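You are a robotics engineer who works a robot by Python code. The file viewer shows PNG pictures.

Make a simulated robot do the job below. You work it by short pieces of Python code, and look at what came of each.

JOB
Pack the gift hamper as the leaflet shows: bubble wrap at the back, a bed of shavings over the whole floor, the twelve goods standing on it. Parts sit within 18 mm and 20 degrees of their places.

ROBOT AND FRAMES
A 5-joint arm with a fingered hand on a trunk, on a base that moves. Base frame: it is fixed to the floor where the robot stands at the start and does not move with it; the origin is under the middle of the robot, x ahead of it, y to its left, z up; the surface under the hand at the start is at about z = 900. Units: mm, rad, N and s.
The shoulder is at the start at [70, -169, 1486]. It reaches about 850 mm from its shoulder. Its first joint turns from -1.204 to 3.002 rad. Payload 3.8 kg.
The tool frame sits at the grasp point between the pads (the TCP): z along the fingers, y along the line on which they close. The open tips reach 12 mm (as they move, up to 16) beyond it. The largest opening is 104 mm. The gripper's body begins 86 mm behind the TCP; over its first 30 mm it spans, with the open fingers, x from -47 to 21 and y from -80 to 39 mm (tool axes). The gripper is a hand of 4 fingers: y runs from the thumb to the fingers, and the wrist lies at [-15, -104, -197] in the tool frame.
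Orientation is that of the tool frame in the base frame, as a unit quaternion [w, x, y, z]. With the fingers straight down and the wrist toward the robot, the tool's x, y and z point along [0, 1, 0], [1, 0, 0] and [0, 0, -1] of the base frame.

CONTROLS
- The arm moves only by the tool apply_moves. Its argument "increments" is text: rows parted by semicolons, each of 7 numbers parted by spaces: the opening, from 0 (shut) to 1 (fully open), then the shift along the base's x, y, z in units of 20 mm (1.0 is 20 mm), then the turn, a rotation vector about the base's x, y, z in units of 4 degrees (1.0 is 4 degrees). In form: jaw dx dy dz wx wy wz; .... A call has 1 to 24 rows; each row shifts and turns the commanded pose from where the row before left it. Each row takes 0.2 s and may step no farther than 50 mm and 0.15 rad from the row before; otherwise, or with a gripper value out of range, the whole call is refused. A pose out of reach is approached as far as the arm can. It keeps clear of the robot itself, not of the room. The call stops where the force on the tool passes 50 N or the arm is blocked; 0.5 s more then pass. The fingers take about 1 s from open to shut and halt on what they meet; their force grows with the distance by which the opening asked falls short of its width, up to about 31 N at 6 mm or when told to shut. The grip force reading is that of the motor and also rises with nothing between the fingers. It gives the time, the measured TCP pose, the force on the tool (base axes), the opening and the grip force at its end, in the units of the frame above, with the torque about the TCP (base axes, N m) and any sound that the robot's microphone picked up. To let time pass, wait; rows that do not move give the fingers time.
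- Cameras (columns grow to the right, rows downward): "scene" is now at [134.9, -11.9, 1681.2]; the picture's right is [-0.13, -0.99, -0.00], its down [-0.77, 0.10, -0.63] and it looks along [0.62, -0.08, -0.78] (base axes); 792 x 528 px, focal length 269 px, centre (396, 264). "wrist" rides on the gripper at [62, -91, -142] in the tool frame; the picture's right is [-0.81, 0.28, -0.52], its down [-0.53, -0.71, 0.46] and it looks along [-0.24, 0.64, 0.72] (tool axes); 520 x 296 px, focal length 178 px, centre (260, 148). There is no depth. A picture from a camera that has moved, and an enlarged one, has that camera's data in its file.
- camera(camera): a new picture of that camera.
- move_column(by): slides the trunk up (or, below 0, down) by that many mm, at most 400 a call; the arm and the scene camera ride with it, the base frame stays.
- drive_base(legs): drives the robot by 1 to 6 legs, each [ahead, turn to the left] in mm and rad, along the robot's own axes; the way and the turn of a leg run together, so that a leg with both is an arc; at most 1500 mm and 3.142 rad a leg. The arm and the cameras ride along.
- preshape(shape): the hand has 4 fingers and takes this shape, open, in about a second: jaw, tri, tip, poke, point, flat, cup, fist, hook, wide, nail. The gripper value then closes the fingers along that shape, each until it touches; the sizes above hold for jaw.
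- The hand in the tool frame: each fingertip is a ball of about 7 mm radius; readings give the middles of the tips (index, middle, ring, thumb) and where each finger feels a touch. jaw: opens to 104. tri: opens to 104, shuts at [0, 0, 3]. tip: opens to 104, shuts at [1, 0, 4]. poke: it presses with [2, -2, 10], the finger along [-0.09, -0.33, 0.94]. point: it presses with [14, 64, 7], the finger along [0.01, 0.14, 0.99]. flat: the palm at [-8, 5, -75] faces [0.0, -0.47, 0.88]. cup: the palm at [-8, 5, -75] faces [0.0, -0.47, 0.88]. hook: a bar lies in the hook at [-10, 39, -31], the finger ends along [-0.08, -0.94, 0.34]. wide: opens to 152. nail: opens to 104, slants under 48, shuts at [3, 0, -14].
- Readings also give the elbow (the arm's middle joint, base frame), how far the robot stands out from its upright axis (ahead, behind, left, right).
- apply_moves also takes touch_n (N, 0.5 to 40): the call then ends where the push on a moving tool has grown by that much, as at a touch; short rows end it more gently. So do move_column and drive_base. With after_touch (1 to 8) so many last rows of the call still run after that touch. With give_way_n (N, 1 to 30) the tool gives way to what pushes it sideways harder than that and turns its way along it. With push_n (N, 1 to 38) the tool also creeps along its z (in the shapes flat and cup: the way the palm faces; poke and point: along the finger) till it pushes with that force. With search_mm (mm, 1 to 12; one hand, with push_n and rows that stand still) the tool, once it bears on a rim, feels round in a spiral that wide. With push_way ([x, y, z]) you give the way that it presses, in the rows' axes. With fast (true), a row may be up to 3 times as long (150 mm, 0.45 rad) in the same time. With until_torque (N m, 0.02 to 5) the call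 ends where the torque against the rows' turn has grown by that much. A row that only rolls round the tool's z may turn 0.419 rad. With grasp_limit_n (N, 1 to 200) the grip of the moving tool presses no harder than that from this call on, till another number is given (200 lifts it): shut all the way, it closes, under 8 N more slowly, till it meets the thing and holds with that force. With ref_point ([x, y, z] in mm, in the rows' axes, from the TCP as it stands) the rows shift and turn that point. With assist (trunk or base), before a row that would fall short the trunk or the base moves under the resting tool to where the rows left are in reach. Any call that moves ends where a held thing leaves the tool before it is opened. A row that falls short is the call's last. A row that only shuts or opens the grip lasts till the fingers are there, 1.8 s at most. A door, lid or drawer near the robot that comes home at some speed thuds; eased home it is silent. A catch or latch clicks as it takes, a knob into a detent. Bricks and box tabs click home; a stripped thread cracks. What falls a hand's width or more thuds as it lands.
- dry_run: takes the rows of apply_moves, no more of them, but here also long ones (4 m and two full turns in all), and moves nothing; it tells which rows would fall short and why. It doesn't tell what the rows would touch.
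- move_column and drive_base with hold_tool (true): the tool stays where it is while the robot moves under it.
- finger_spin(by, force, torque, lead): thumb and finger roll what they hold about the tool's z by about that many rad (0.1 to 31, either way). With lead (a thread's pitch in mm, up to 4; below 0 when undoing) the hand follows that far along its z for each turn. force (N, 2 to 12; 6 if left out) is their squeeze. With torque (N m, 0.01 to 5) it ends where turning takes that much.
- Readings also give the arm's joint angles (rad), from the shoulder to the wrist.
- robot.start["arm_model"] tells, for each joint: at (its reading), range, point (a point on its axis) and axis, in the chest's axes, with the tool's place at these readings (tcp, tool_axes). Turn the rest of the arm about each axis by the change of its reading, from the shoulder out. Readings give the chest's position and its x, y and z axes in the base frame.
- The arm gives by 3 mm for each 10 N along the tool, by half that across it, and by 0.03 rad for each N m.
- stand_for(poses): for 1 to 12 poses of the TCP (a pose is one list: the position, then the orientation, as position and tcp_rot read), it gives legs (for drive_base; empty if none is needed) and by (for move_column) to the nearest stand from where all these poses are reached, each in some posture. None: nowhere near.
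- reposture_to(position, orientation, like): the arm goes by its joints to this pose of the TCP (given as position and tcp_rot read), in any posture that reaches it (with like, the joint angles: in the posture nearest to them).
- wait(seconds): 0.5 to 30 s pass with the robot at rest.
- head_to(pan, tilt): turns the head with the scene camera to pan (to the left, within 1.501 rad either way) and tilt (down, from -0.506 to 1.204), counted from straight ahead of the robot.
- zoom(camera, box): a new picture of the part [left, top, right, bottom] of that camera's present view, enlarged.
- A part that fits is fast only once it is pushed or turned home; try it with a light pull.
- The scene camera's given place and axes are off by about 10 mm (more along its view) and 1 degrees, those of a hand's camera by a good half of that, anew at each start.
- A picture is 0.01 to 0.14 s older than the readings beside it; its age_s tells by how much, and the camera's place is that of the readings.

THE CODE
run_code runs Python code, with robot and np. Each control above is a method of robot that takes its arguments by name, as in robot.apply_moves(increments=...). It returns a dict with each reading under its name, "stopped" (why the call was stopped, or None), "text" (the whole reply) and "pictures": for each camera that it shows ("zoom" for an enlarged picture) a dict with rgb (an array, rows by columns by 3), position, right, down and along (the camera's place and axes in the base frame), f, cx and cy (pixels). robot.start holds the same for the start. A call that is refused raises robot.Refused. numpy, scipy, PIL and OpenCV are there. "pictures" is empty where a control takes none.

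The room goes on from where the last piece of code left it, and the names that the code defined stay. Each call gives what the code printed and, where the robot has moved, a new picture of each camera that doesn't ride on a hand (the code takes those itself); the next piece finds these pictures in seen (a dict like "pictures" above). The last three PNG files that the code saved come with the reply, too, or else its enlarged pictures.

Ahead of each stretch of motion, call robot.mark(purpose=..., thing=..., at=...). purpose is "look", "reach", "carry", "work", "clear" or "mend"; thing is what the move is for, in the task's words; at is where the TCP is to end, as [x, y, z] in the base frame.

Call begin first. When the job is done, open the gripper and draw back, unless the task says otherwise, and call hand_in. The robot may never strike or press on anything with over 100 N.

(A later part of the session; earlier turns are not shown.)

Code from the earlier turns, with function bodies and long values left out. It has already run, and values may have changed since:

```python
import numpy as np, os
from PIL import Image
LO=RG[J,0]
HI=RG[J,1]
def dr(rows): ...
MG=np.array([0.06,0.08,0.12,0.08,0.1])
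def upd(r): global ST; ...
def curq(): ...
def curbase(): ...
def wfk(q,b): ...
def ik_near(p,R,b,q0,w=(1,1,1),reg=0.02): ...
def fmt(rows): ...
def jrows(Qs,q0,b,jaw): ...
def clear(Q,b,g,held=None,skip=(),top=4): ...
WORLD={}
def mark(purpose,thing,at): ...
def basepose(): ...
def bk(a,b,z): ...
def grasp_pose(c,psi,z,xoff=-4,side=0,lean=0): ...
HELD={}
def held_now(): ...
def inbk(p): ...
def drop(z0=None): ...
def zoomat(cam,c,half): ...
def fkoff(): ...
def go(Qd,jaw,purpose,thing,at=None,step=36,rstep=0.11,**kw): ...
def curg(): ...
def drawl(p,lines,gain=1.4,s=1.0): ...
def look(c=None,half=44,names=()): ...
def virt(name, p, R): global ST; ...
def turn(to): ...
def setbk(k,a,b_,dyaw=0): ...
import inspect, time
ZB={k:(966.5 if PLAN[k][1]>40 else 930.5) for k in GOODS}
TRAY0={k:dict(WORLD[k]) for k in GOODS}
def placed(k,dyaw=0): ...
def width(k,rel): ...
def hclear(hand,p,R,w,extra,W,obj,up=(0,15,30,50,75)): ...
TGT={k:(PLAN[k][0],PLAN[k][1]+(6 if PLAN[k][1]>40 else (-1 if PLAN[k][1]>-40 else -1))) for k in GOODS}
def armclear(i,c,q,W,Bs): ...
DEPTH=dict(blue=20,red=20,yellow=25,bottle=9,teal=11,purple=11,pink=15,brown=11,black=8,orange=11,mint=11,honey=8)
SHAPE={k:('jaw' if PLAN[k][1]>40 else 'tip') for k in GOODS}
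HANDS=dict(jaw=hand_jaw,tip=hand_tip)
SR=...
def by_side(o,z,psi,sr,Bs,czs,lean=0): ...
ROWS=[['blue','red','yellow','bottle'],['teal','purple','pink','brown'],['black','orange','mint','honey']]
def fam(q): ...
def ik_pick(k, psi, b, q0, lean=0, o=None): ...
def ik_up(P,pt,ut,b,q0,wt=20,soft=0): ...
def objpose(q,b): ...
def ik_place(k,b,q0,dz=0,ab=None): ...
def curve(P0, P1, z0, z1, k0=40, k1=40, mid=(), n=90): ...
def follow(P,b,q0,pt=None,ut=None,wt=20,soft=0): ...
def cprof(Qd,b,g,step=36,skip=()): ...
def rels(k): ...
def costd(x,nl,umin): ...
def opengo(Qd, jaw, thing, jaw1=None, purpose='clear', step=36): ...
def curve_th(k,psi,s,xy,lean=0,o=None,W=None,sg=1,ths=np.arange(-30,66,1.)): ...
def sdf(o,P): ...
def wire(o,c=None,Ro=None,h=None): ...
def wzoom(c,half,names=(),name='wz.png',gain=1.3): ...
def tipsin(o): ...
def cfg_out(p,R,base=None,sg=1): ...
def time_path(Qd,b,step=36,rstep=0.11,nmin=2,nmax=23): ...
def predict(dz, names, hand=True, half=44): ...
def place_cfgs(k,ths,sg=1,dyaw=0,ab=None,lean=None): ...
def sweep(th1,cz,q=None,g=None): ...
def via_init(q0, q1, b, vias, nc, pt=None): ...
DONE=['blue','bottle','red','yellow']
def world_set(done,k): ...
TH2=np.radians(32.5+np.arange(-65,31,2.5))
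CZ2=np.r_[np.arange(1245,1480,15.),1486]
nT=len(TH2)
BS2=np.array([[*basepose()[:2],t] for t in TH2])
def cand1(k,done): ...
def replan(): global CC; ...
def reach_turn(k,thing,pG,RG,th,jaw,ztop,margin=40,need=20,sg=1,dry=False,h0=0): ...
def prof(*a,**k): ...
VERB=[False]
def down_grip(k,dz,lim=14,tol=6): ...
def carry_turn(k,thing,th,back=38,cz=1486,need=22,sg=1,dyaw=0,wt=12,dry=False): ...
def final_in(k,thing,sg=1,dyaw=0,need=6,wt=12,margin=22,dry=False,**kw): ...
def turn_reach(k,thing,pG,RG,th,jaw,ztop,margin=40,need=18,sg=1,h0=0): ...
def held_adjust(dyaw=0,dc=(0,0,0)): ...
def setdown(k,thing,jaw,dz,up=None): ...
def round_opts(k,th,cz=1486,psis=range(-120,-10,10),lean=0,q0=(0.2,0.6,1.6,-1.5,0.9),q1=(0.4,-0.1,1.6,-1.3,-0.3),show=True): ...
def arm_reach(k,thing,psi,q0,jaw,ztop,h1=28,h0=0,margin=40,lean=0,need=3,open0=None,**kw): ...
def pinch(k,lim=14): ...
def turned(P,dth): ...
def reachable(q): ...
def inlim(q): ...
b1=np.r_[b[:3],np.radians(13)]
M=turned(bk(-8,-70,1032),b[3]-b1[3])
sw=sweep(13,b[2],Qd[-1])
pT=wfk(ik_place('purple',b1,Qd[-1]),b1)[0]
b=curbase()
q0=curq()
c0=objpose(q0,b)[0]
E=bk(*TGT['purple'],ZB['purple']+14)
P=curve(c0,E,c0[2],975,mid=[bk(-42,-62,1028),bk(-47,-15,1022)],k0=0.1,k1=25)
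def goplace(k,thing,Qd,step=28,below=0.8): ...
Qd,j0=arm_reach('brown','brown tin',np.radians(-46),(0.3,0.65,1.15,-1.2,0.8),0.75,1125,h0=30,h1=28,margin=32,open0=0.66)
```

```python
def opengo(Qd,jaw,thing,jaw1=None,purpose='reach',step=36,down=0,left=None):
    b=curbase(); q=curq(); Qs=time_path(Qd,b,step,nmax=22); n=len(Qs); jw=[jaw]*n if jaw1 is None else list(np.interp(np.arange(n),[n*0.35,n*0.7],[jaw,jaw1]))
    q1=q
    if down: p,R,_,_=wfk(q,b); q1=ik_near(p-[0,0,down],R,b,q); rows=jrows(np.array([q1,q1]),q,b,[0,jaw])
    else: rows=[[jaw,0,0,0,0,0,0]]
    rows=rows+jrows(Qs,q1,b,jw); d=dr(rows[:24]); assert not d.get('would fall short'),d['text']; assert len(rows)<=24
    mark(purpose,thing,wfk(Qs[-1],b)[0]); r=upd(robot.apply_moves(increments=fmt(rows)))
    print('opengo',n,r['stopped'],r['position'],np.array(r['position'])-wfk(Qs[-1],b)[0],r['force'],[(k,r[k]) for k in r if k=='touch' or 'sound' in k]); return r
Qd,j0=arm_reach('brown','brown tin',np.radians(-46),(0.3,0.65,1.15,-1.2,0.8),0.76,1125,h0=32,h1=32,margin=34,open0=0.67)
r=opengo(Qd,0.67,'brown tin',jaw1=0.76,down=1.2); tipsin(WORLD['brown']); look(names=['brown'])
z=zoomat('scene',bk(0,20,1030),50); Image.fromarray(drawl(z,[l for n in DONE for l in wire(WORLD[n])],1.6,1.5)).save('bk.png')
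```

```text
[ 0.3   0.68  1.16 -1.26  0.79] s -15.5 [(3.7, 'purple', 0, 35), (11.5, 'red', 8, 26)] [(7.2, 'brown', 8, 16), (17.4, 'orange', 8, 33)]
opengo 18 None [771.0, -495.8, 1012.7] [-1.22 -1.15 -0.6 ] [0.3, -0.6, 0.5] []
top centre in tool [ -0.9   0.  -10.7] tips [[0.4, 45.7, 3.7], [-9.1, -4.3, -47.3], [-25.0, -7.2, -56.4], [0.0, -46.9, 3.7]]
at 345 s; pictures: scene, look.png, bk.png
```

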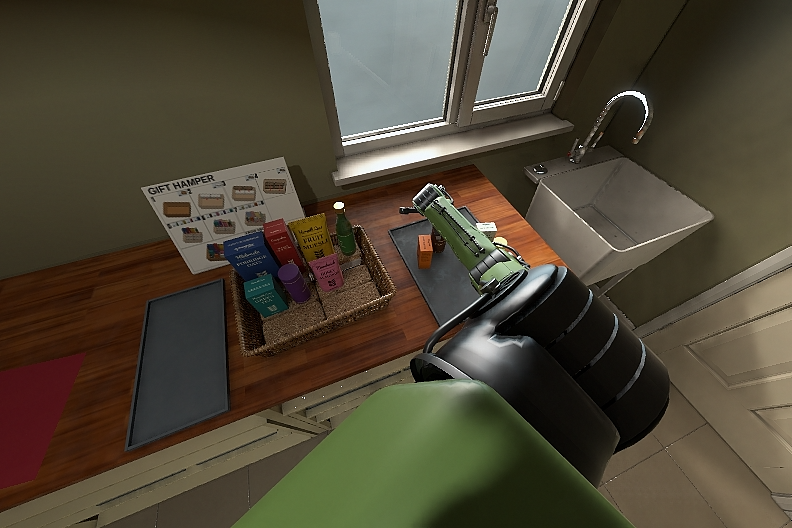

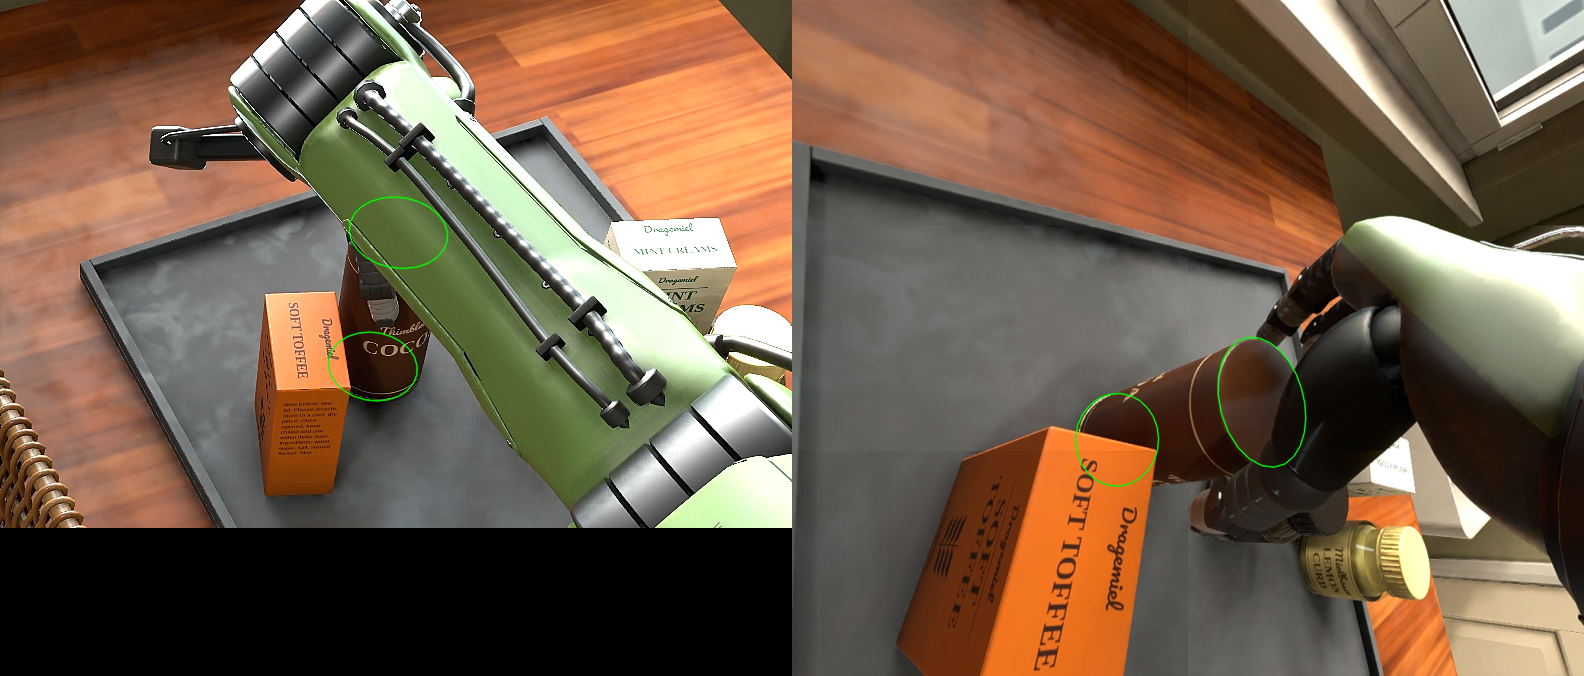

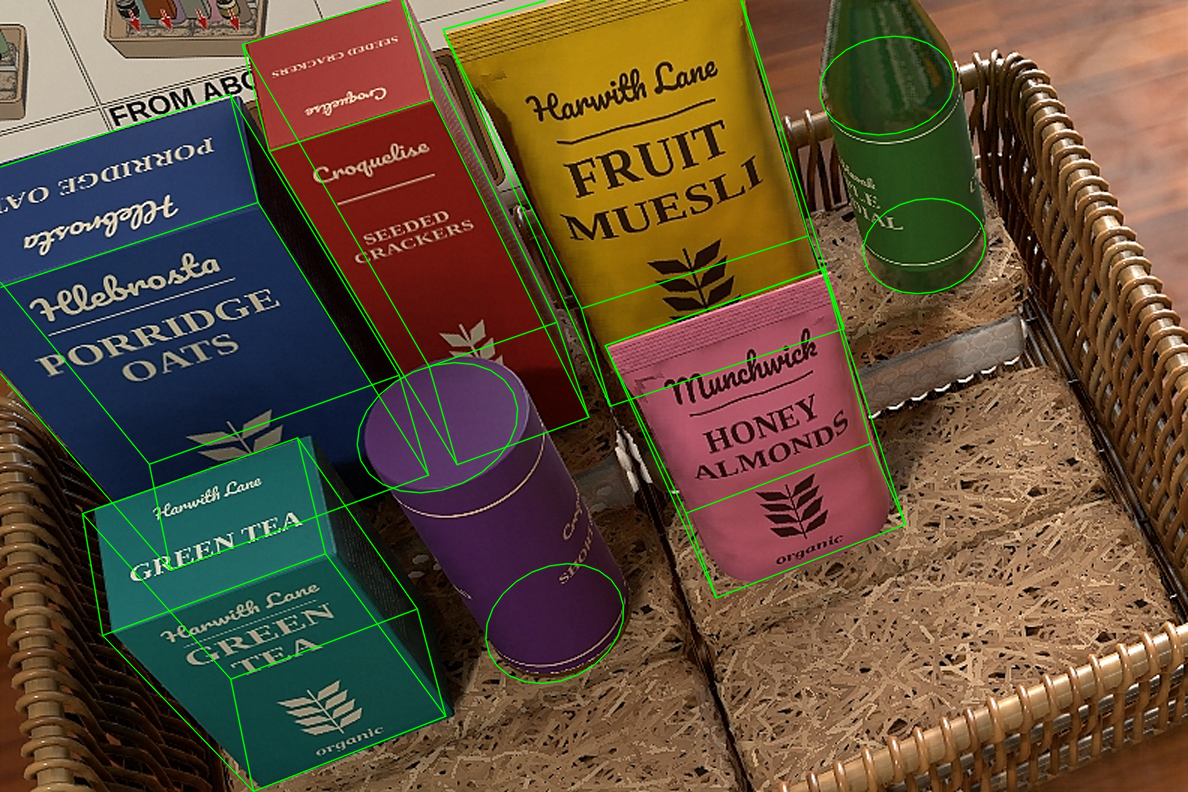

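```python
setbk('purple',-46.5,-1)
pinch('brown'); TGT['brown']=(139.7,-2)
b=curbase(); q0=curq(); c0=objpose(q0,b)[0]; E=bk(*TGT['brown'],ZB['brown']+14)
P=curve(c0,E,985,990,mid=[np.r_[c0[:2]+[0,5],1055],np.r_[c0[:2]*0.5+E[:2]*0.5+[-25,0],1035],np.r_[E[:2]+[-12,-12],1050]],k0=40,k1=40); Qd=follow(P,b,q0); cprof(Qd,b,curg(),step=32)
```

```text
{'stopped': None, 'time_s': 347.1, 'position': [771.1, -496.0, 1012.6], 'tcp_rot': [0.05, 0.919, 0.371, -0.124], 'force': [-0.4, -0.3, 0.0], 'finger_gap': 50.0, 'finger_force': 14.1, 'joint angles': [0.298, 0.679, 0.0, 1.159, 0.0, -1.262, 0.794], 'robot x, y, heading': [188.3, -29.8, 0.22], 'chest position': [189.3, -31.8, 1482.5]}
   mean force : [-0.09, 0.11, 0.01]
   touch : [[0.7, 25.7, 3.8], None, None, [0.8, -30.3, 2.9]]
   joints allow a turn about the tool's z of : [0.0, 0.0]
[[-0.9, 29.1, 2.8], [-9.4, -3.4, -49.3], [-25.2, -5.7, -57.0], [-0.2, -36.4, 3.2]]
[[0.7, 25.7, 3.8], None, None, [0.8, -30.3, 2.9]] [-0.4, -0.3, 0.0]
held brown bottom centre in tool [ 30.61  -2.29 103.72]
held at [451.46   5.74] 904.4742833608943 yaw 4.1 tilt 1.4787793334710982e-06
[ 771. -492.  924.] yaw 0 tilt 0.0 [ 0.32  0.69  1.2  -1.35  0.83] [(7.3, 'counter', 59), (16.2, 'orange', 71)]
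[ 771. -492.  954.] yaw -5 tilt 0.0 [ 0.35  0.71  1.25 -1.48  0.87] [(15.6, 'orange', 61), (29.4, 'counter', 59)]
[ 771. -492.  985.] yaw -9 tilt 0.0 [ 0.39  0.73  1.29 -1.59  0.9 ] [(15.4, 'orange', 61), (41.4, 'black', 65)]
[ 771. -484. 1014.] yaw -11 tilt 0.0 [ 0.42  0.75  1.35 -1.7   0.9 ] [(11.2, 'orange', 61), (43.0, 'black', 65)]
[ 769. -458. 1029.] yaw -7 tilt 0.0 [ 0.4   0.73  1.47 -1.77  0.87] [(14.6, 'orange', 61), (59.7, 'black', 65)]
[ 768. -430. 1035.] yaw -1 tilt 0.0 [ 0.38  0.71  1.57 -1.79  0.81] [(26.7, 'orange', 61), (85.5, 'black', 65)]
[ 767. -405. 1038.] yaw 5 tilt 0.0 [ 0.35  0.68  1.66 -1.79  0.75] [(32.0, 'orange', 64), (109.9, 'black', 65)]
[ 767. -382. 1039.] yaw 11 tilt 0.0 [ 0.34  0.65  1.72 -1.79  0.68] [(34.4, 'orange', 66), (101.4, 'basket', 60)]
[ 767. -359. 1040.] yaw 17 tilt 0.0 [ 0.32  0.62  1.78 -1.77  0.61] [(35.8, 'orange', 65), (81.5, 'basket', 60)]
[ 768. -337. 1040.] yaw 23 tilt 0.0 [ 0.31  0.58  1.83 -1.75  0.53] [(42.3, 'orange', 64), (63.4, 'basket', 60)]
[ 769. -314. 1040.] yaw 29 tilt 0.0 [ 0.3   0.54  1.87 -1.73  0.45] [(48.3, 'basket', 60), (55.0, 'orange', 64)]
[ 770. -290. 1039.] yaw 35 tilt 0.0 [ 0.3   0.5   1.9  -1.71  0.37] [(39.5, 'basket', 60), (71.3, 'orange', 64)]
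[ 772. -267. 1038.] yaw 41 tilt 0.0 [ 0.3   0.45  1.92 -1.69  0.27] [(37.7, 'basket', 58), (65.6, 'bottle', 4)]
[ 774. -242. 1035.] yaw 47 tilt 0.0 [ 0.3   0.39  1.93 -1.66  0.18] [(35.0, 'basket', 66), (42.5, 'bottle', 4)]
[ 777. -216. 1030.] yaw 53 tilt 0.0 [ 0.31  0.33  1.92 -1.62  0.08] [(26.3, 'bottle', 4), (30.0, 'basket', 64)]
[ 782. -191. 1018.] yaw 59 tilt 0.0 [ 0.31  0.27  1.89 -1.56 -0.02] [(23.2, 'bottle', 4), (25.6, 'basket', 64)]
[ 786. -181.  990.] yaw 62 tilt 0.0 [ 0.28  0.24  1.83 -1.46 -0.06] [(19.9, 'pink', 69), (23.0, 'bottle', 10)]
[ 786. -181.  959.] yaw 63 tilt 0.0 [ 0.24  0.23  1.77 -1.36 -0.07] [(16.1, 'bottle', 26), (19.9, 'pink', 69)]
[ 786. -181.  945.] yaw 63 tilt 0.0 [ 0.23  0.23  1.74 -1.31 -0.07] [(13.5, 'C1', 62), (13.5, 'bottle', 26)]
at 347 s; pictures: scene, look.png
```

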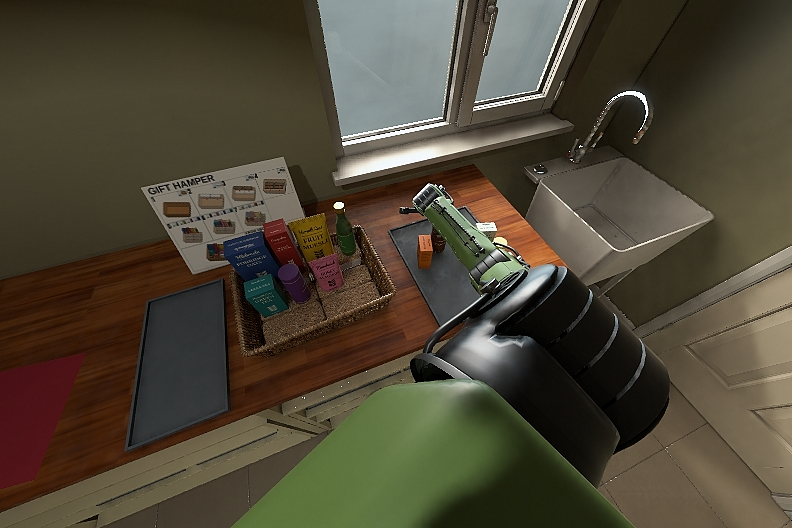

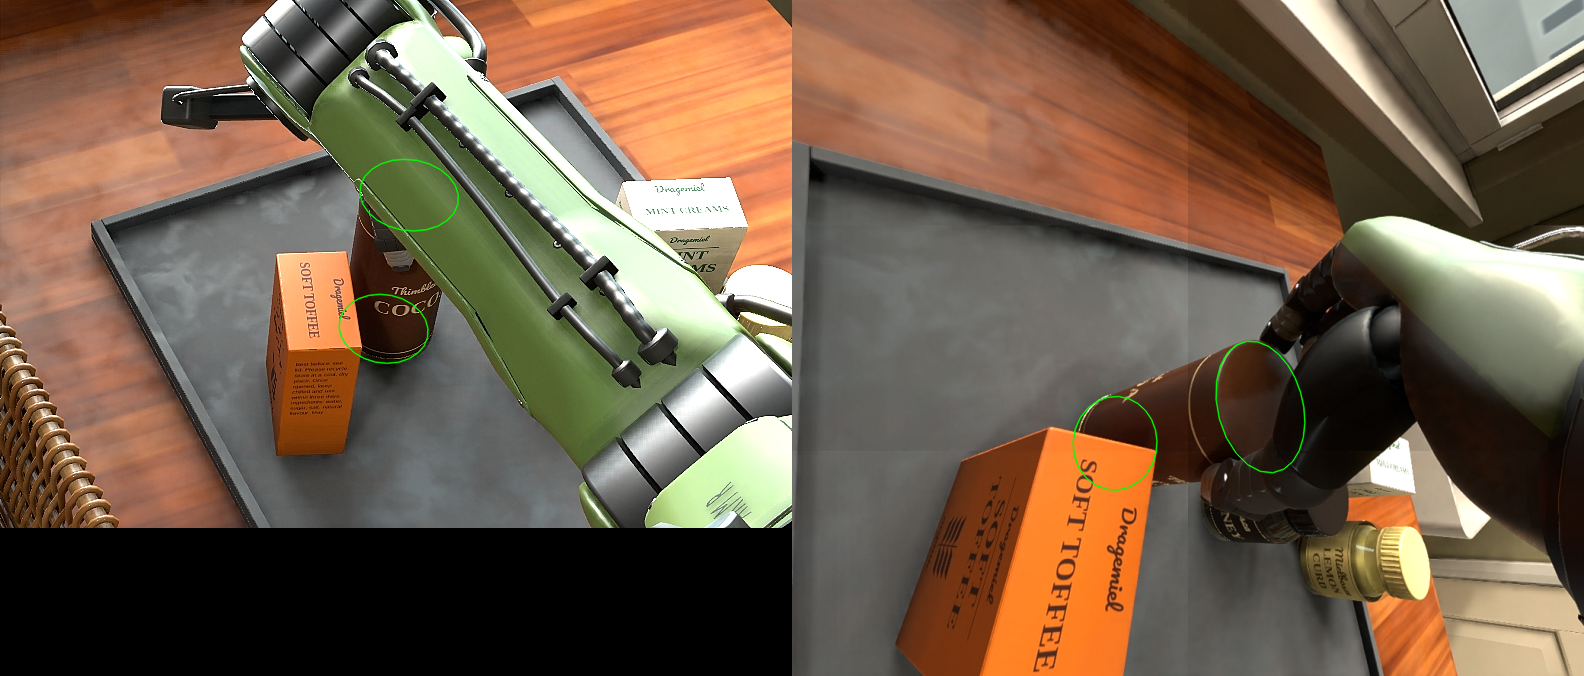

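```python
E=bk(139.7,-2.5,ZB['brown']+14)
P=curve(c0,E,1003,990,mid=[np.r_[c0[:2]+[0,0],1060],np.r_[c0[:2]*0.5+E[:2]*0.5+[-35,0],1035],np.r_[E[:2]+[-22,-10],1052]],k0=35,k1=40); Qd=follow(P,b,q0); print(clear(Qd[5:-2],b,curg(),HELD['S'],top=4),Qd[:,3].min())
r=goplace('brown','brown tin',Qd,step=32,below=1.0); look(held_now()[0]+[0,0,80],50,names=['pink','bottle'])
```

```text
[(15.4, 'orange', 4, 61), (17.8, 'bottle', 47, 26), (19.9, 'pink', 44, 59), (25.0, 'A1', 47, 66)] -1.828044141245635
goplace 23 None F [0.0, -0.5, -0.7] None at [137.31  -1.69] 931.9 tilt 0.3 [[-0.8, 25.2, 4.7], None, None, [0.8, -31.7, 3.0]] []
held at [137.31  -1.69] 931.8786491841843 yaw 63.59658059573181 tilt 0.3431037032803687
at 352 s; pictures: scene, look.png
```

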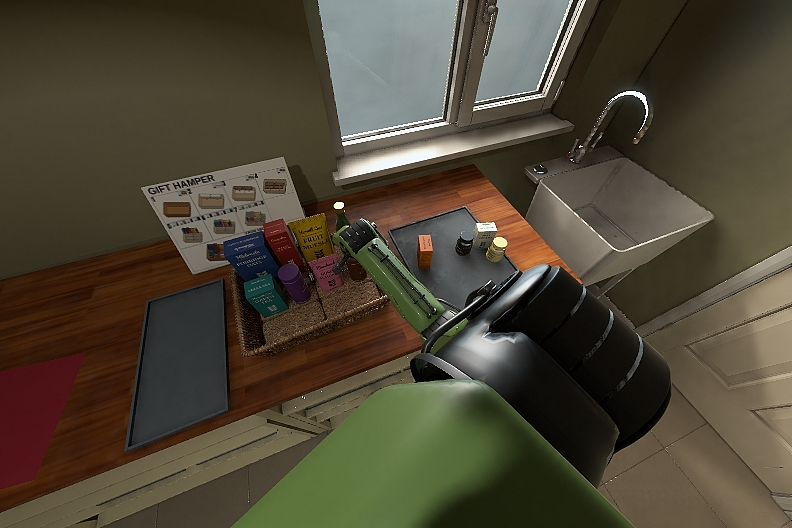

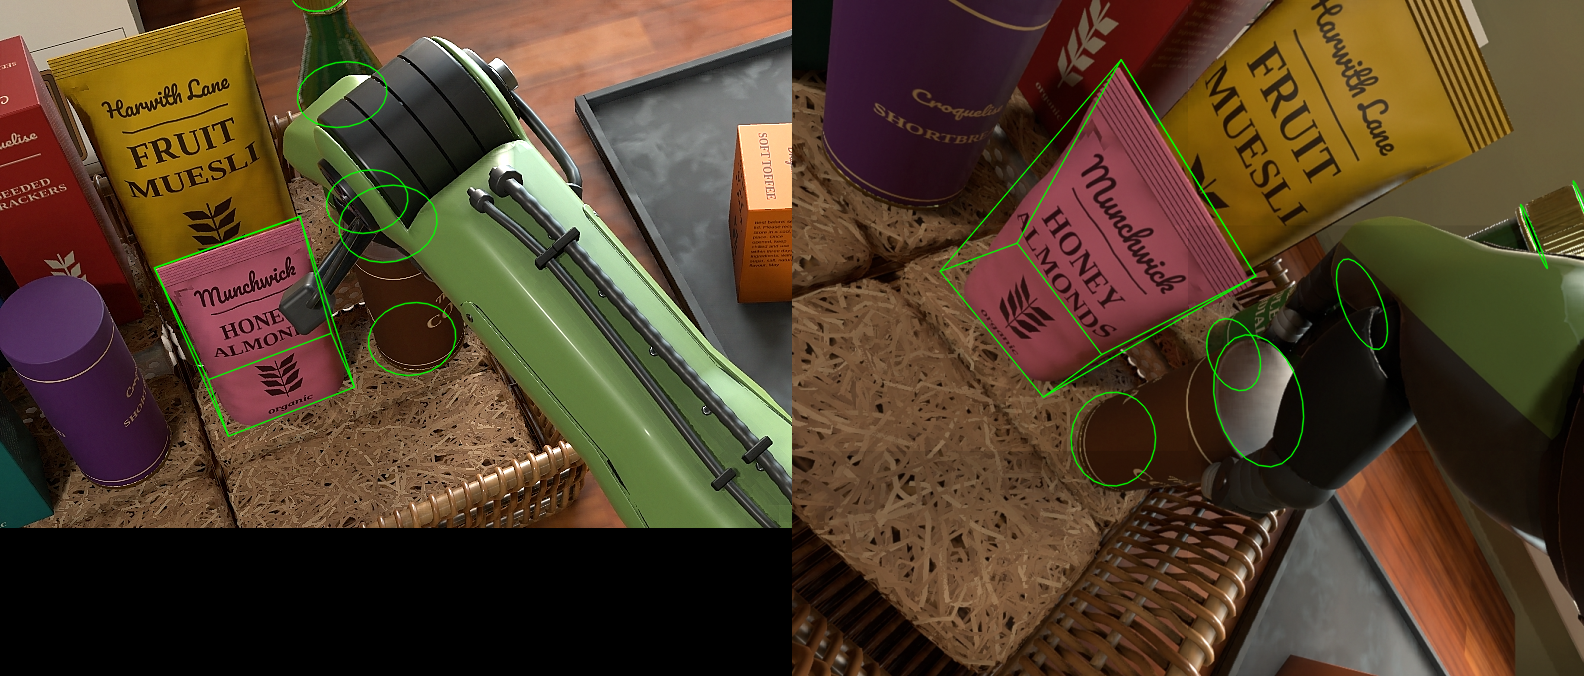

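```python
drop(931.3); DONE.append('brown'); setbk('brown',139,-2)
DEPTH.update(black=6,honey=6,orange=10,mint=10)
for k in ('black','honey'):
    for D_ in (WORLD,TRAY0): D_[k]['prof2']=1
def configs(k,o,psi,w,extra,W,need,lean=0):
    z=o['z1']-DEPTH[k]; A=by_side(o,z,psi,SR[k],BS2,CZ2,lean)
    if not len(A): return np.zeros((0,10))
    sg=np.radians(np.linspace(*SR[k],7)); hc=[hclear(HANDS[SHAPE[k]],*grasp_pose((o['x'],o['y']),psi,z,0,s,lean),w,extra,W,o)[0] for s in sg]
    h=np.interp(A[:,2],sg,hc); ac=armclear(A[:,0].astype(int),A[:,1],A[:,3:8],W,BS2); q=A[:,3:8]; up=fam(q)>0
    mg=np.minimum(q-LO,HI-q); pen=np.maximum(0,0.3-mg).sum(1)*2+np.maximum(0,0.6-q[:,2])*2+np.maximum(0,13-h)*0.1+np.maximum(0,50-ac)*0.01+up*(0.25+np.maximum(0,A[:,1]-1400)*0.008)+np.abs(A[:,2])*0.4+abs(lean)*1.0
    return np.c_[A,0*h+psi+100*np.round(np.degrees(lean)),pen][(h>need)&(ac>22)]
def cand1(k,done):
    W=world_set(done,k); o=TRAY0[k]; ob_=placed(k); L=[]
    for ln in np.radians([0,8]):
        if o['t']=='c':
            ps=np.radians(np.arange(-90,131,10.)); w=width(k,0)
            L.append((np.concatenate([configs(k,o,p,w,22,W,6,ln) for p in ps]),np.concatenate([configs(k,ob_,p,w,12,W,5,ln) for p in ps])))
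        else:
            for pp,pl,w in rels(k):
                if w<90: L.append((configs(k,o,pp,w,20,W,5,ln),np.concatenate([configs(k,placed(k,d),pl+d,w,10,W,4,ln)+np.r_[np.zeros(9),abs(d)*4] for d in np.radians([-3,0,3])])))
    return [(a_,b_) for a_,b_ in L if len(a_) and len(b_)],0
def pseq(S):
    for k,a,b_,c in S:
        f=lambda a:'th%5.1f cz%d psi%4d ln%d s%3d q%s p%.1f'%(np.degrees(TH2[int(a[0])%nT]),a[1],round(np.degrees(a[8]-100*round(a[8]/100))),round(a[8]/100),round(np.degrees(a[2])),np.round(a[3:8],2),a[9])
        print('%-7s'%k,f(a),'->',f(b_),'%.1f'%c)
TH2=curbase()[3]+np.radians(np.arange(-35,52,2.5)); nT=len(TH2); BS2=np.array([[*basepose()[:2],t] for t in TH2]); CZ2=np.r_[np.arange(1260,1475,15.),1483]
SR.update(black=(-22,15),honey=(-22,15),mint=(-20,20),orange=(-20,20))
t0=time.time(); S=replan(); print(time.time()-t0)
```

```text
set brown [137.31  -1.69] 931.8786491841843 63.59658059573181 tilt 0.3431037032803687
honey   th 12.7 cz1483 psi -80 ln8 s-19 q[ 0.13  0.84  0.93 -1.32  1.3 ] p0.3 -> th 12.7 cz1395 psi  20 ln8 s-19 q[-0.05  0.27  2.18 -1.32 -0.08] p0.3 2.1
black   th 12.7 cz1440 psi -50 ln8 s-19 q[ 0.04  0.84  1.32 -1.26  1.01] p0.3 -> th 35.2 cz1410 psi  50 ln8 s-18 q[ 0.06  0.07  2.03 -1.25 -0.32] p0.3 5.6
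mint    th 35.2 cz1425 psi -26 ln0 s 12 q[-0.85  1.17  0.45  0.62  2.14] p0.8 -> th 35.2 cz1395 psi  -1 ln0 s 12 q[-1.05  2.06  2.25 -0.93  2.7 ] p1.0 9.9
orange  th 35.2 cz1483 psi -27 ln8 s -5 q[-1.    1.35  1.61 -0.77  2.19] p1.4 -> th 35.2 cz1275 psi  86 ln8 s -5 q[-0.61  2.09  2.06  0.14  1.45] p0.5 13.5
66.26609778404236
at 352 s; pictures: none, as the robot has not moved
```

```python
xy=basepose()[:2]; th=np.degrees(curbase()[3]); cz=curbase()[2]
for ln in (0,8): round_opts('honey',th,cz,psis=range(-100,-45,10),lean=ln,q0=(0.13,0.84,0.93,-1.3,1.3),q1=(0,0.2,1.9,-1.2,-0.1))
print()
b0=curbase(); b1=np.r_[b0[:3],np.radians(35)]
for ln in (0,8):
  for ps in (-70,-60,-50,-40):
    q,s,e=ik_pick('black',np.radians(ps),b0,np.array([0.1,0.84,1.2,-1.2,1.0]),np.radians(ln)); c0=clear(q,b0,65,skip=('black','honey'),top=1)[0]; virt('black',*wfk(q,b0)[:2]); qq=ik_place('black',b1,np.array([0.1,0.0,1.8,-1.2,-0.3])); R1=wfk(qq,b1)[1]; c=objpose(qq,b1)[0]
    print(ln,ps,'s %.0f'%s,q.round(2),c0[:2],'psi %.0f'%np.degrees(np.arctan2(R1[1,1],R1[0,1])),qq.round(2),[clear(ik_up(c+[0,0,h],HELD['ct'],HELD['Ro'][:,2],b1,qq),b1,55,skip=('black',),top=1)[0][:2] for h in (0,40,80)]); HELD.clear()
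```

```text
th 12.70344205434745 lean 0 psi -100 s -18 [ 0.52  0.82  0.42 -1.31  1.31] (37.3, 'mint') -> psi 21 [-0.04  0.21  1.92 -1.19 -0.17] (6.7, 'brown') mg 0.39
th 12.70344205434745 lean 0 psi -90 s -22 [ 0.43  0.81  0.54 -1.32  1.17] (29.5, 'mint') -> psi 27 [-0.06  0.2   1.93 -1.15 -0.3 ] (8.0, 'brown') mg 0.51
th 12.70344205434745 lean 8 psi -100 s -12 [ 0.27  0.82  0.76 -1.4   1.53] (39.1, 'mint') -> psi 14 [-0.11  0.24  1.94 -1.04  0.05] (11.8, 'brown') mg 0.57
th 12.70344205434745 lean 8 psi -90 s -16 [ 0.21  0.83  0.84 -1.36  1.4 ] (31.7, 'mint') -> psi 19 [-0.12  0.23  1.94 -1.02 -0.05] (11.7, 'brown') mg 0.57
th 12.70344205434745 lean 8 psi -80 s -19 [ 0.13  0.84  0.93 -1.32  1.3 ] (24.2, 'mint') -> psi 23 [-0.13  0.23  1.94 -0.99 -0.15] (12.0, 'brown') mg 0.57
th 12.70344205434745 lean 8 psi -70 s -22 [ 0.05  0.85  1.02 -1.26  1.2 ] (16.9, 'mint') -> psi 27 [-0.15  0.22  1.95 -0.95 -0.22] (13.0, 'brown') mg 0.57
th 12.70344205434745 lean 8 psi -60 s -25 [-0.04  0.88  1.1  -1.19  1.13] (10.3, 'mint') -> psi 30 [-0.16  0.22  1.95 -0.92 -0.29] (14.2, 'brown') mg 0.57

0 -70 s -16 [ 0.31  0.74  0.93 -1.3   1.09] (6.3, 'mint') psi 50 [ 0.09  0.07  1.79 -1.19 -0.33] [(10.8, 'teal'), (24.7, 'teal'), (38.3, 'teal')]
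0 -60 s -19 [ 0.26  0.74  0.99 -1.25  0.96] (11.6, 'mint') psi 54 [ 0.08  0.06  1.8  -1.16 -0.43] [(13.8, 'teal'), (26.8, 'teal'), (39.8, 'teal')]
0 -50 s -23 [ 0.2   0.75  1.05 -1.2   0.83] (17.4, 'mint') psi 59 [ 0.06  0.05  1.81 -1.13 -0.53] [(17.1, 'teal'), (28.9, 'teal'), (41.3, 'teal')]
0 -40 s -26 [ 0.14  0.76  1.12 -1.13  0.7 ] (23.7, 'mint') psi 62 [ 0.04  0.05  1.81 -1.09 -0.61] [(20.4, 'basket'), (30.8, 'teal'), (42.8, 'teal')]
8 -70 s -3 [ 0.07  0.79  1.18 -1.18  1.4 ] (6.8, 'mint') psi 33 [ 0.02  0.1   1.82 -1.06  0.06] [(7.6, 'teal'), (17.8, 'teal'), (37.7, 'teal')]
8 -60 s -9 [ 0.05  0.79  1.19 -1.13  1.23] (12.0, 'mint') psi 40 [ 0.02  0.09  1.82 -1.05 -0.09] [(9.6, 'teal'), (20.4, 'teal'), (39.2, 'teal')]
8 -50 s -14 [ 0.02  0.8   1.21 -1.07  1.08] (17.8, 'mint') psi 45 [ 0.01  0.08  1.82 -1.02 -0.21] [(12.2, 'teal'), (22.7, 'teal'), (40.6, 'teal')]
8 -40 s -18 [-0.02  0.82  1.24 -0.99  0.95] (22.7, 'mint') psi 50 [ 0.    0.07  1.83 -0.99 -0.32] [(15.0, 'teal'), (24.9, 'teal'), (42.0, 'teal')]
at 352 s; pictures: none, as the robot has not moved
```

```python
_wire1=wire
def wire(o,c=None,Ro=None,h=None):
    if 'prof2' not in o: return _wire1(o,c,Ro,h)
    if c is None: c=np.array([o['x'],o['y'],o['z0']]);Ro=np.eye(3);h=o['z1']-o['z0']
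    a=np.linspace(0,2*np.pi,25); return [c+np.c_[r*np.cos(a),r*np.sin(a),0*a+z]@Ro.T for r,z in ((25,0),(21.5,h-14),(21.5,h))]
z=zoomat('scene',np.array([690,-590,960.]),26); Image.fromarray(drawl(z,[l for n in ('honey','black','mint') for l in wire(WORLD[n])],1.4,2)).save('bk.png')
Qd,j0=arm_reach('honey','honey jar',np.radians(-90),(0.2,0.83,0.84,-1.36,1.4),0.7,1090,h0=30,h1=30,margin=34,open0=0.67,lean=np.radians(8))
VERB[0]=True; prof(Qd,curbase(),70); VERB[0]=False
```

```text
[ 0.21  0.83  0.84 -1.36  1.4 ] s -15.7 [(2.2, 'brown', 0, 35), (11.9, 'bottle', 8, 10)] [(9.9, 'honey', 8, 35), (32.6, 'mint', 8, 6)]
Traceback (most recent call last):
  File "code202", line 7, in <module>
    Qd,j0=arm_reach('honey','honey jar',np.radians(-90),(0.2,0.83,0.84,-1.36,1.4),0.7,1090,h0=30,h1=30,margin=34,open0=0.67,lean=np.radians(8))
          ~~~~~~~~~^^^^^^^^^^^^^^^^^^^^^^^^^^^^^^^^^^^^^^^^^^^^^^^^^^^^^^^^^^^^^^^^^^^^^^^^^^^^^^^^^^^^^^^^^^^^^^^^^^^^^^^^^^^^^^^^^^^^^^^^^^^^
  File "code190", line 5, in arm_reach
    Qd=planA(curq(),qg,b,104*max(jaw,j0)*0.95,ztop,h0=h0,h1=h1,margin=margin,**kw); c=clear(Qd[:-9],b,104*min(jaw,j0),top=2); print(qg,'s %.1f'%s,c,clear(Qd[-9:],b,104*jaw,top=2)); assert c[0][0]>need
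                                                                                                                                                                                            ^^^^^^^^^^^^
AssertionError
at 352 s; pictures: bk.png
```

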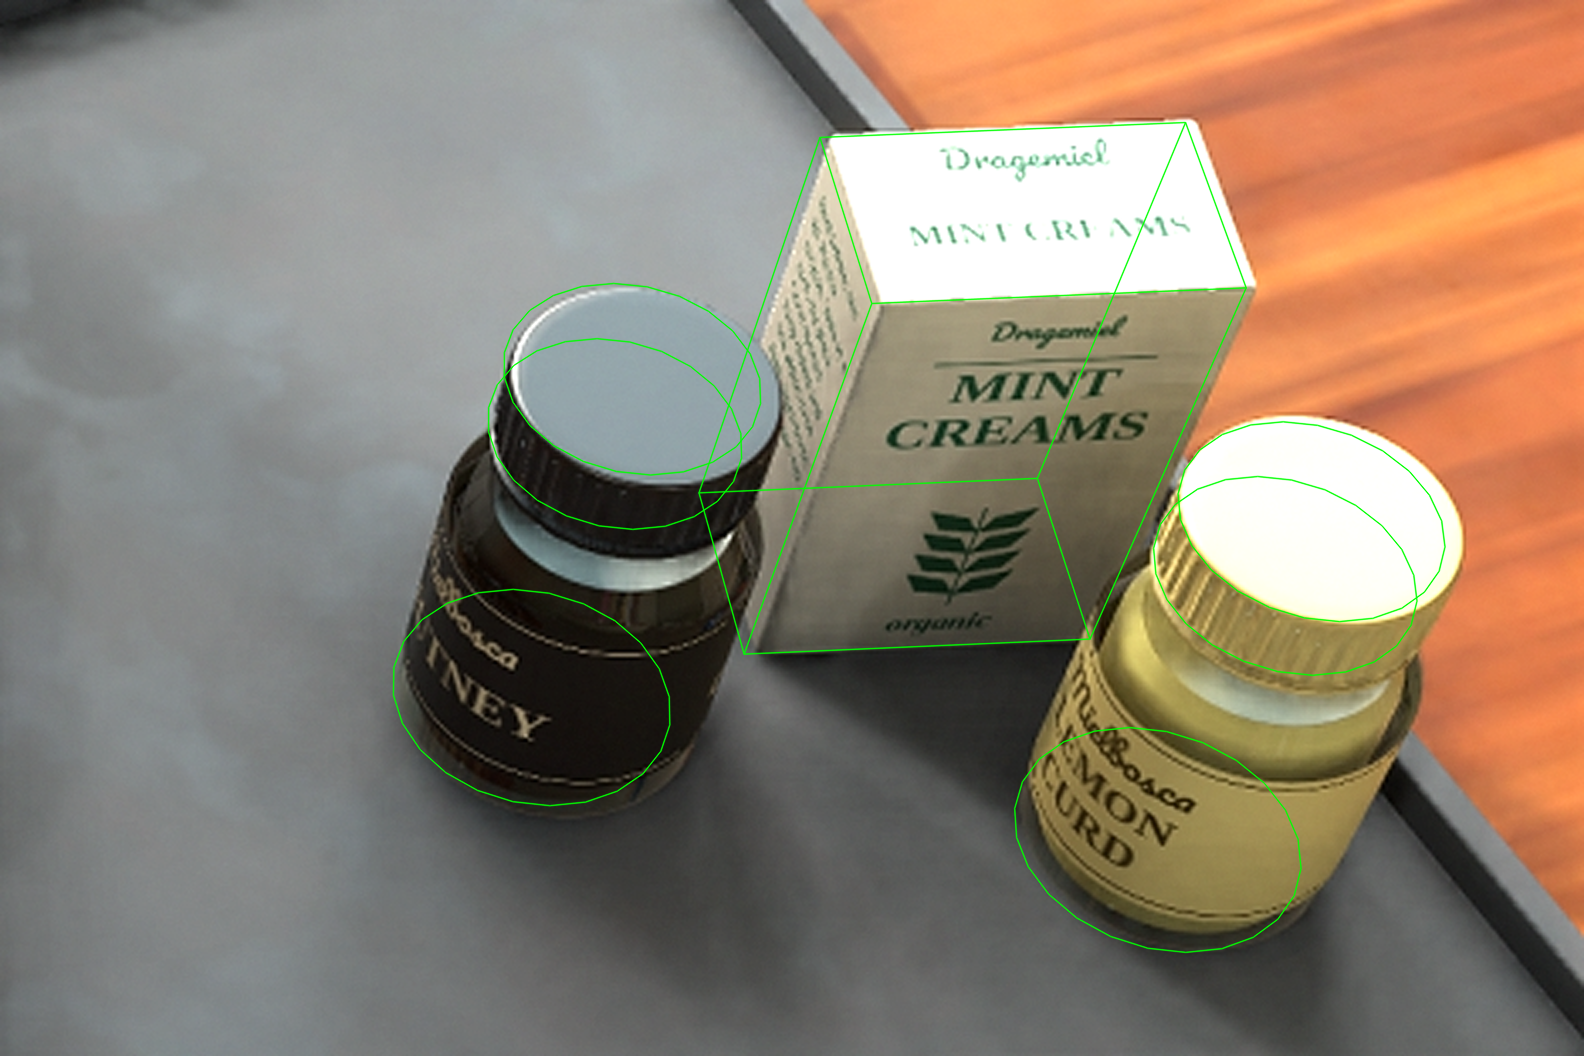

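```python
for D_ in (WORLD,TRAY0):
    D_['honey'].update(x=631.2,y=-642.6,r=26); D_['black'].update(x=710.8,y=-565.4,r=26)
DEPTH.update(honey=8,black=7)
_width=width
def width(k,rel): return 45.5 if k in('black','honey') else _width(k,rel)
def wire(o,c=None,Ro=None,h=None):
    if 'prof2' not in o: return _wire1(o,c,Ro,h)
    if c is None: c=np.array([o['x'],o['y'],o['z0']]);Ro=np.eye(3);h=o['z1']-o['z0']
    a=np.linspace(0,2*np.pi,25); return [c+np.c_[r*np.cos(a),r*np.sin(a),0*a+z]@Ro.T for r,z in ((25.5,0),(22.7,h-18),(22.7,h))]
Qd,j0=arm_reach('honey','honey jar',np.radians(-90),(0.2,0.83,0.84,-1.36,1.4),0.7,1090,h0=30,h1=30,margin=34,open0=0.68,lean=np.radians(8),need=1)
VERB[0]=True; prof(Qd,curbase(),70); VERB[0]=False
```

```text
[ 0.21  0.83  0.84 -1.35  1.41] s -15.5 [(2.5, 'brown', 0, 35), (11.5, 'bottle', 8, 10)] [(8.9, 'honey', 8, 35), (32.9, 'mint', 8, 6)]
[ 789. -182. 1062.] [  6.   7. 103.] elb 1168 3.0 brown 34
[ 775. -196. 1083.] [ 6.  6. 99.] elb 1169 12.4 brown 10
[ 758. -219. 1089.] [ 7.  5. 93.] elb 1172 24.2 brown 10
[ 745. -244. 1091.] [ 8.  5. 87.] elb 1176 32.8 brown 10
[ 734. -271. 1091.] [ 8.  5. 81.] elb 1183 51.9 brown 10
[ 726. -300. 1088.] [ 7.  5. 75.] elb 1192 79.2 brown 10
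[ 719. -331. 1085.] [ 6.  5. 69.] elb 1202 85.5 orange 10
[ 712. -363. 1080.] [ 5.  5. 63.] elb 1213 68.1 orange 10
[ 705. -397. 1074.] [ 4.  6. 57.] elb 1224 61.9 orange 10
[ 697. -430. 1068.] [ 3.  6. 51.] elb 1234 58.8 orange 10
[ 689. -462. 1061.] [ 2.  7. 45.] elb 1243 62.5 orange 10
[ 679. -493. 1054.] [ 0.  7. 39.] elb 1250 58.3 black 10
[ 670. -522. 1047.] [-0.  7. 33.] elb 1255 50.9 black 10
[ 662. -549. 1041.] [-1.  7. 27.] elb 1259 45.1 mint 10
[ 654. -573. 1035.] [-2.  6. 21.] elb 1261 39.8 mint 10
[ 647. -596. 1030.] [-2.  5. 15.] elb 1263 35.0 honey 10
[ 641. -616. 1025.] [-3.  4.  9.] elb 1266 30.5 honey 10
[ 634. -634. 1020.] [-3.  3.  3.] elb 1268 22.6 honey 33
[ 631. -643. 1000.] [-1.  1. -0.] elb 1266 7.7 honey 33
[ 631. -643.  984.] [ 0.  0. -0.] elb 1263 7.6 honey 33
at 352 s; pictures: none, as the robot has not moved
```

```python
Qd,j0=arm_reach('honey','honey jar',np.radians(-90),(0.2,0.83,0.84,-1.36,1.4),0.72,1090,h0=32,h1=35,margin=36,open0=0.68,lean=np.radians(8),need=1)
r=opengo(Qd,0.68,'lemon curd jar',jaw1=0.72,down=0.8); tipsin(WORLD['honey']); look(names=['honey','mint','black'])
z=zoomat('scene',bk(20,10,1020),50); Image.fromarray(drawl(z,[l for n in DONE for l in wire(WORLD[n])],1.6,1.5)).save('bk.png')
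```

```text
[ 0.21  0.83  0.84 -1.35  1.41] s -15.5 [(2.5, 'brown', 0, 35), (11.4, 'bottle', 8, 10)] [(9.7, 'honey', 8, 35), (33.1, 'mint', 8, 6)]
opengo 20 None [630.2, -643.2, 985.5] [-0.71 -0.61  1.47] [0.7, 0.5, -1.0] []
top centre in tool [-0.8  0.3 -6.5] tips [[-1.3, 43.9, 4.1], [-9.0, -4.6, -46.7], [-25.4, -7.4, -56.6], [-0.4, -44.7, 2.2]]
at 358 s; pictures: scene, look.png, bk.png
```

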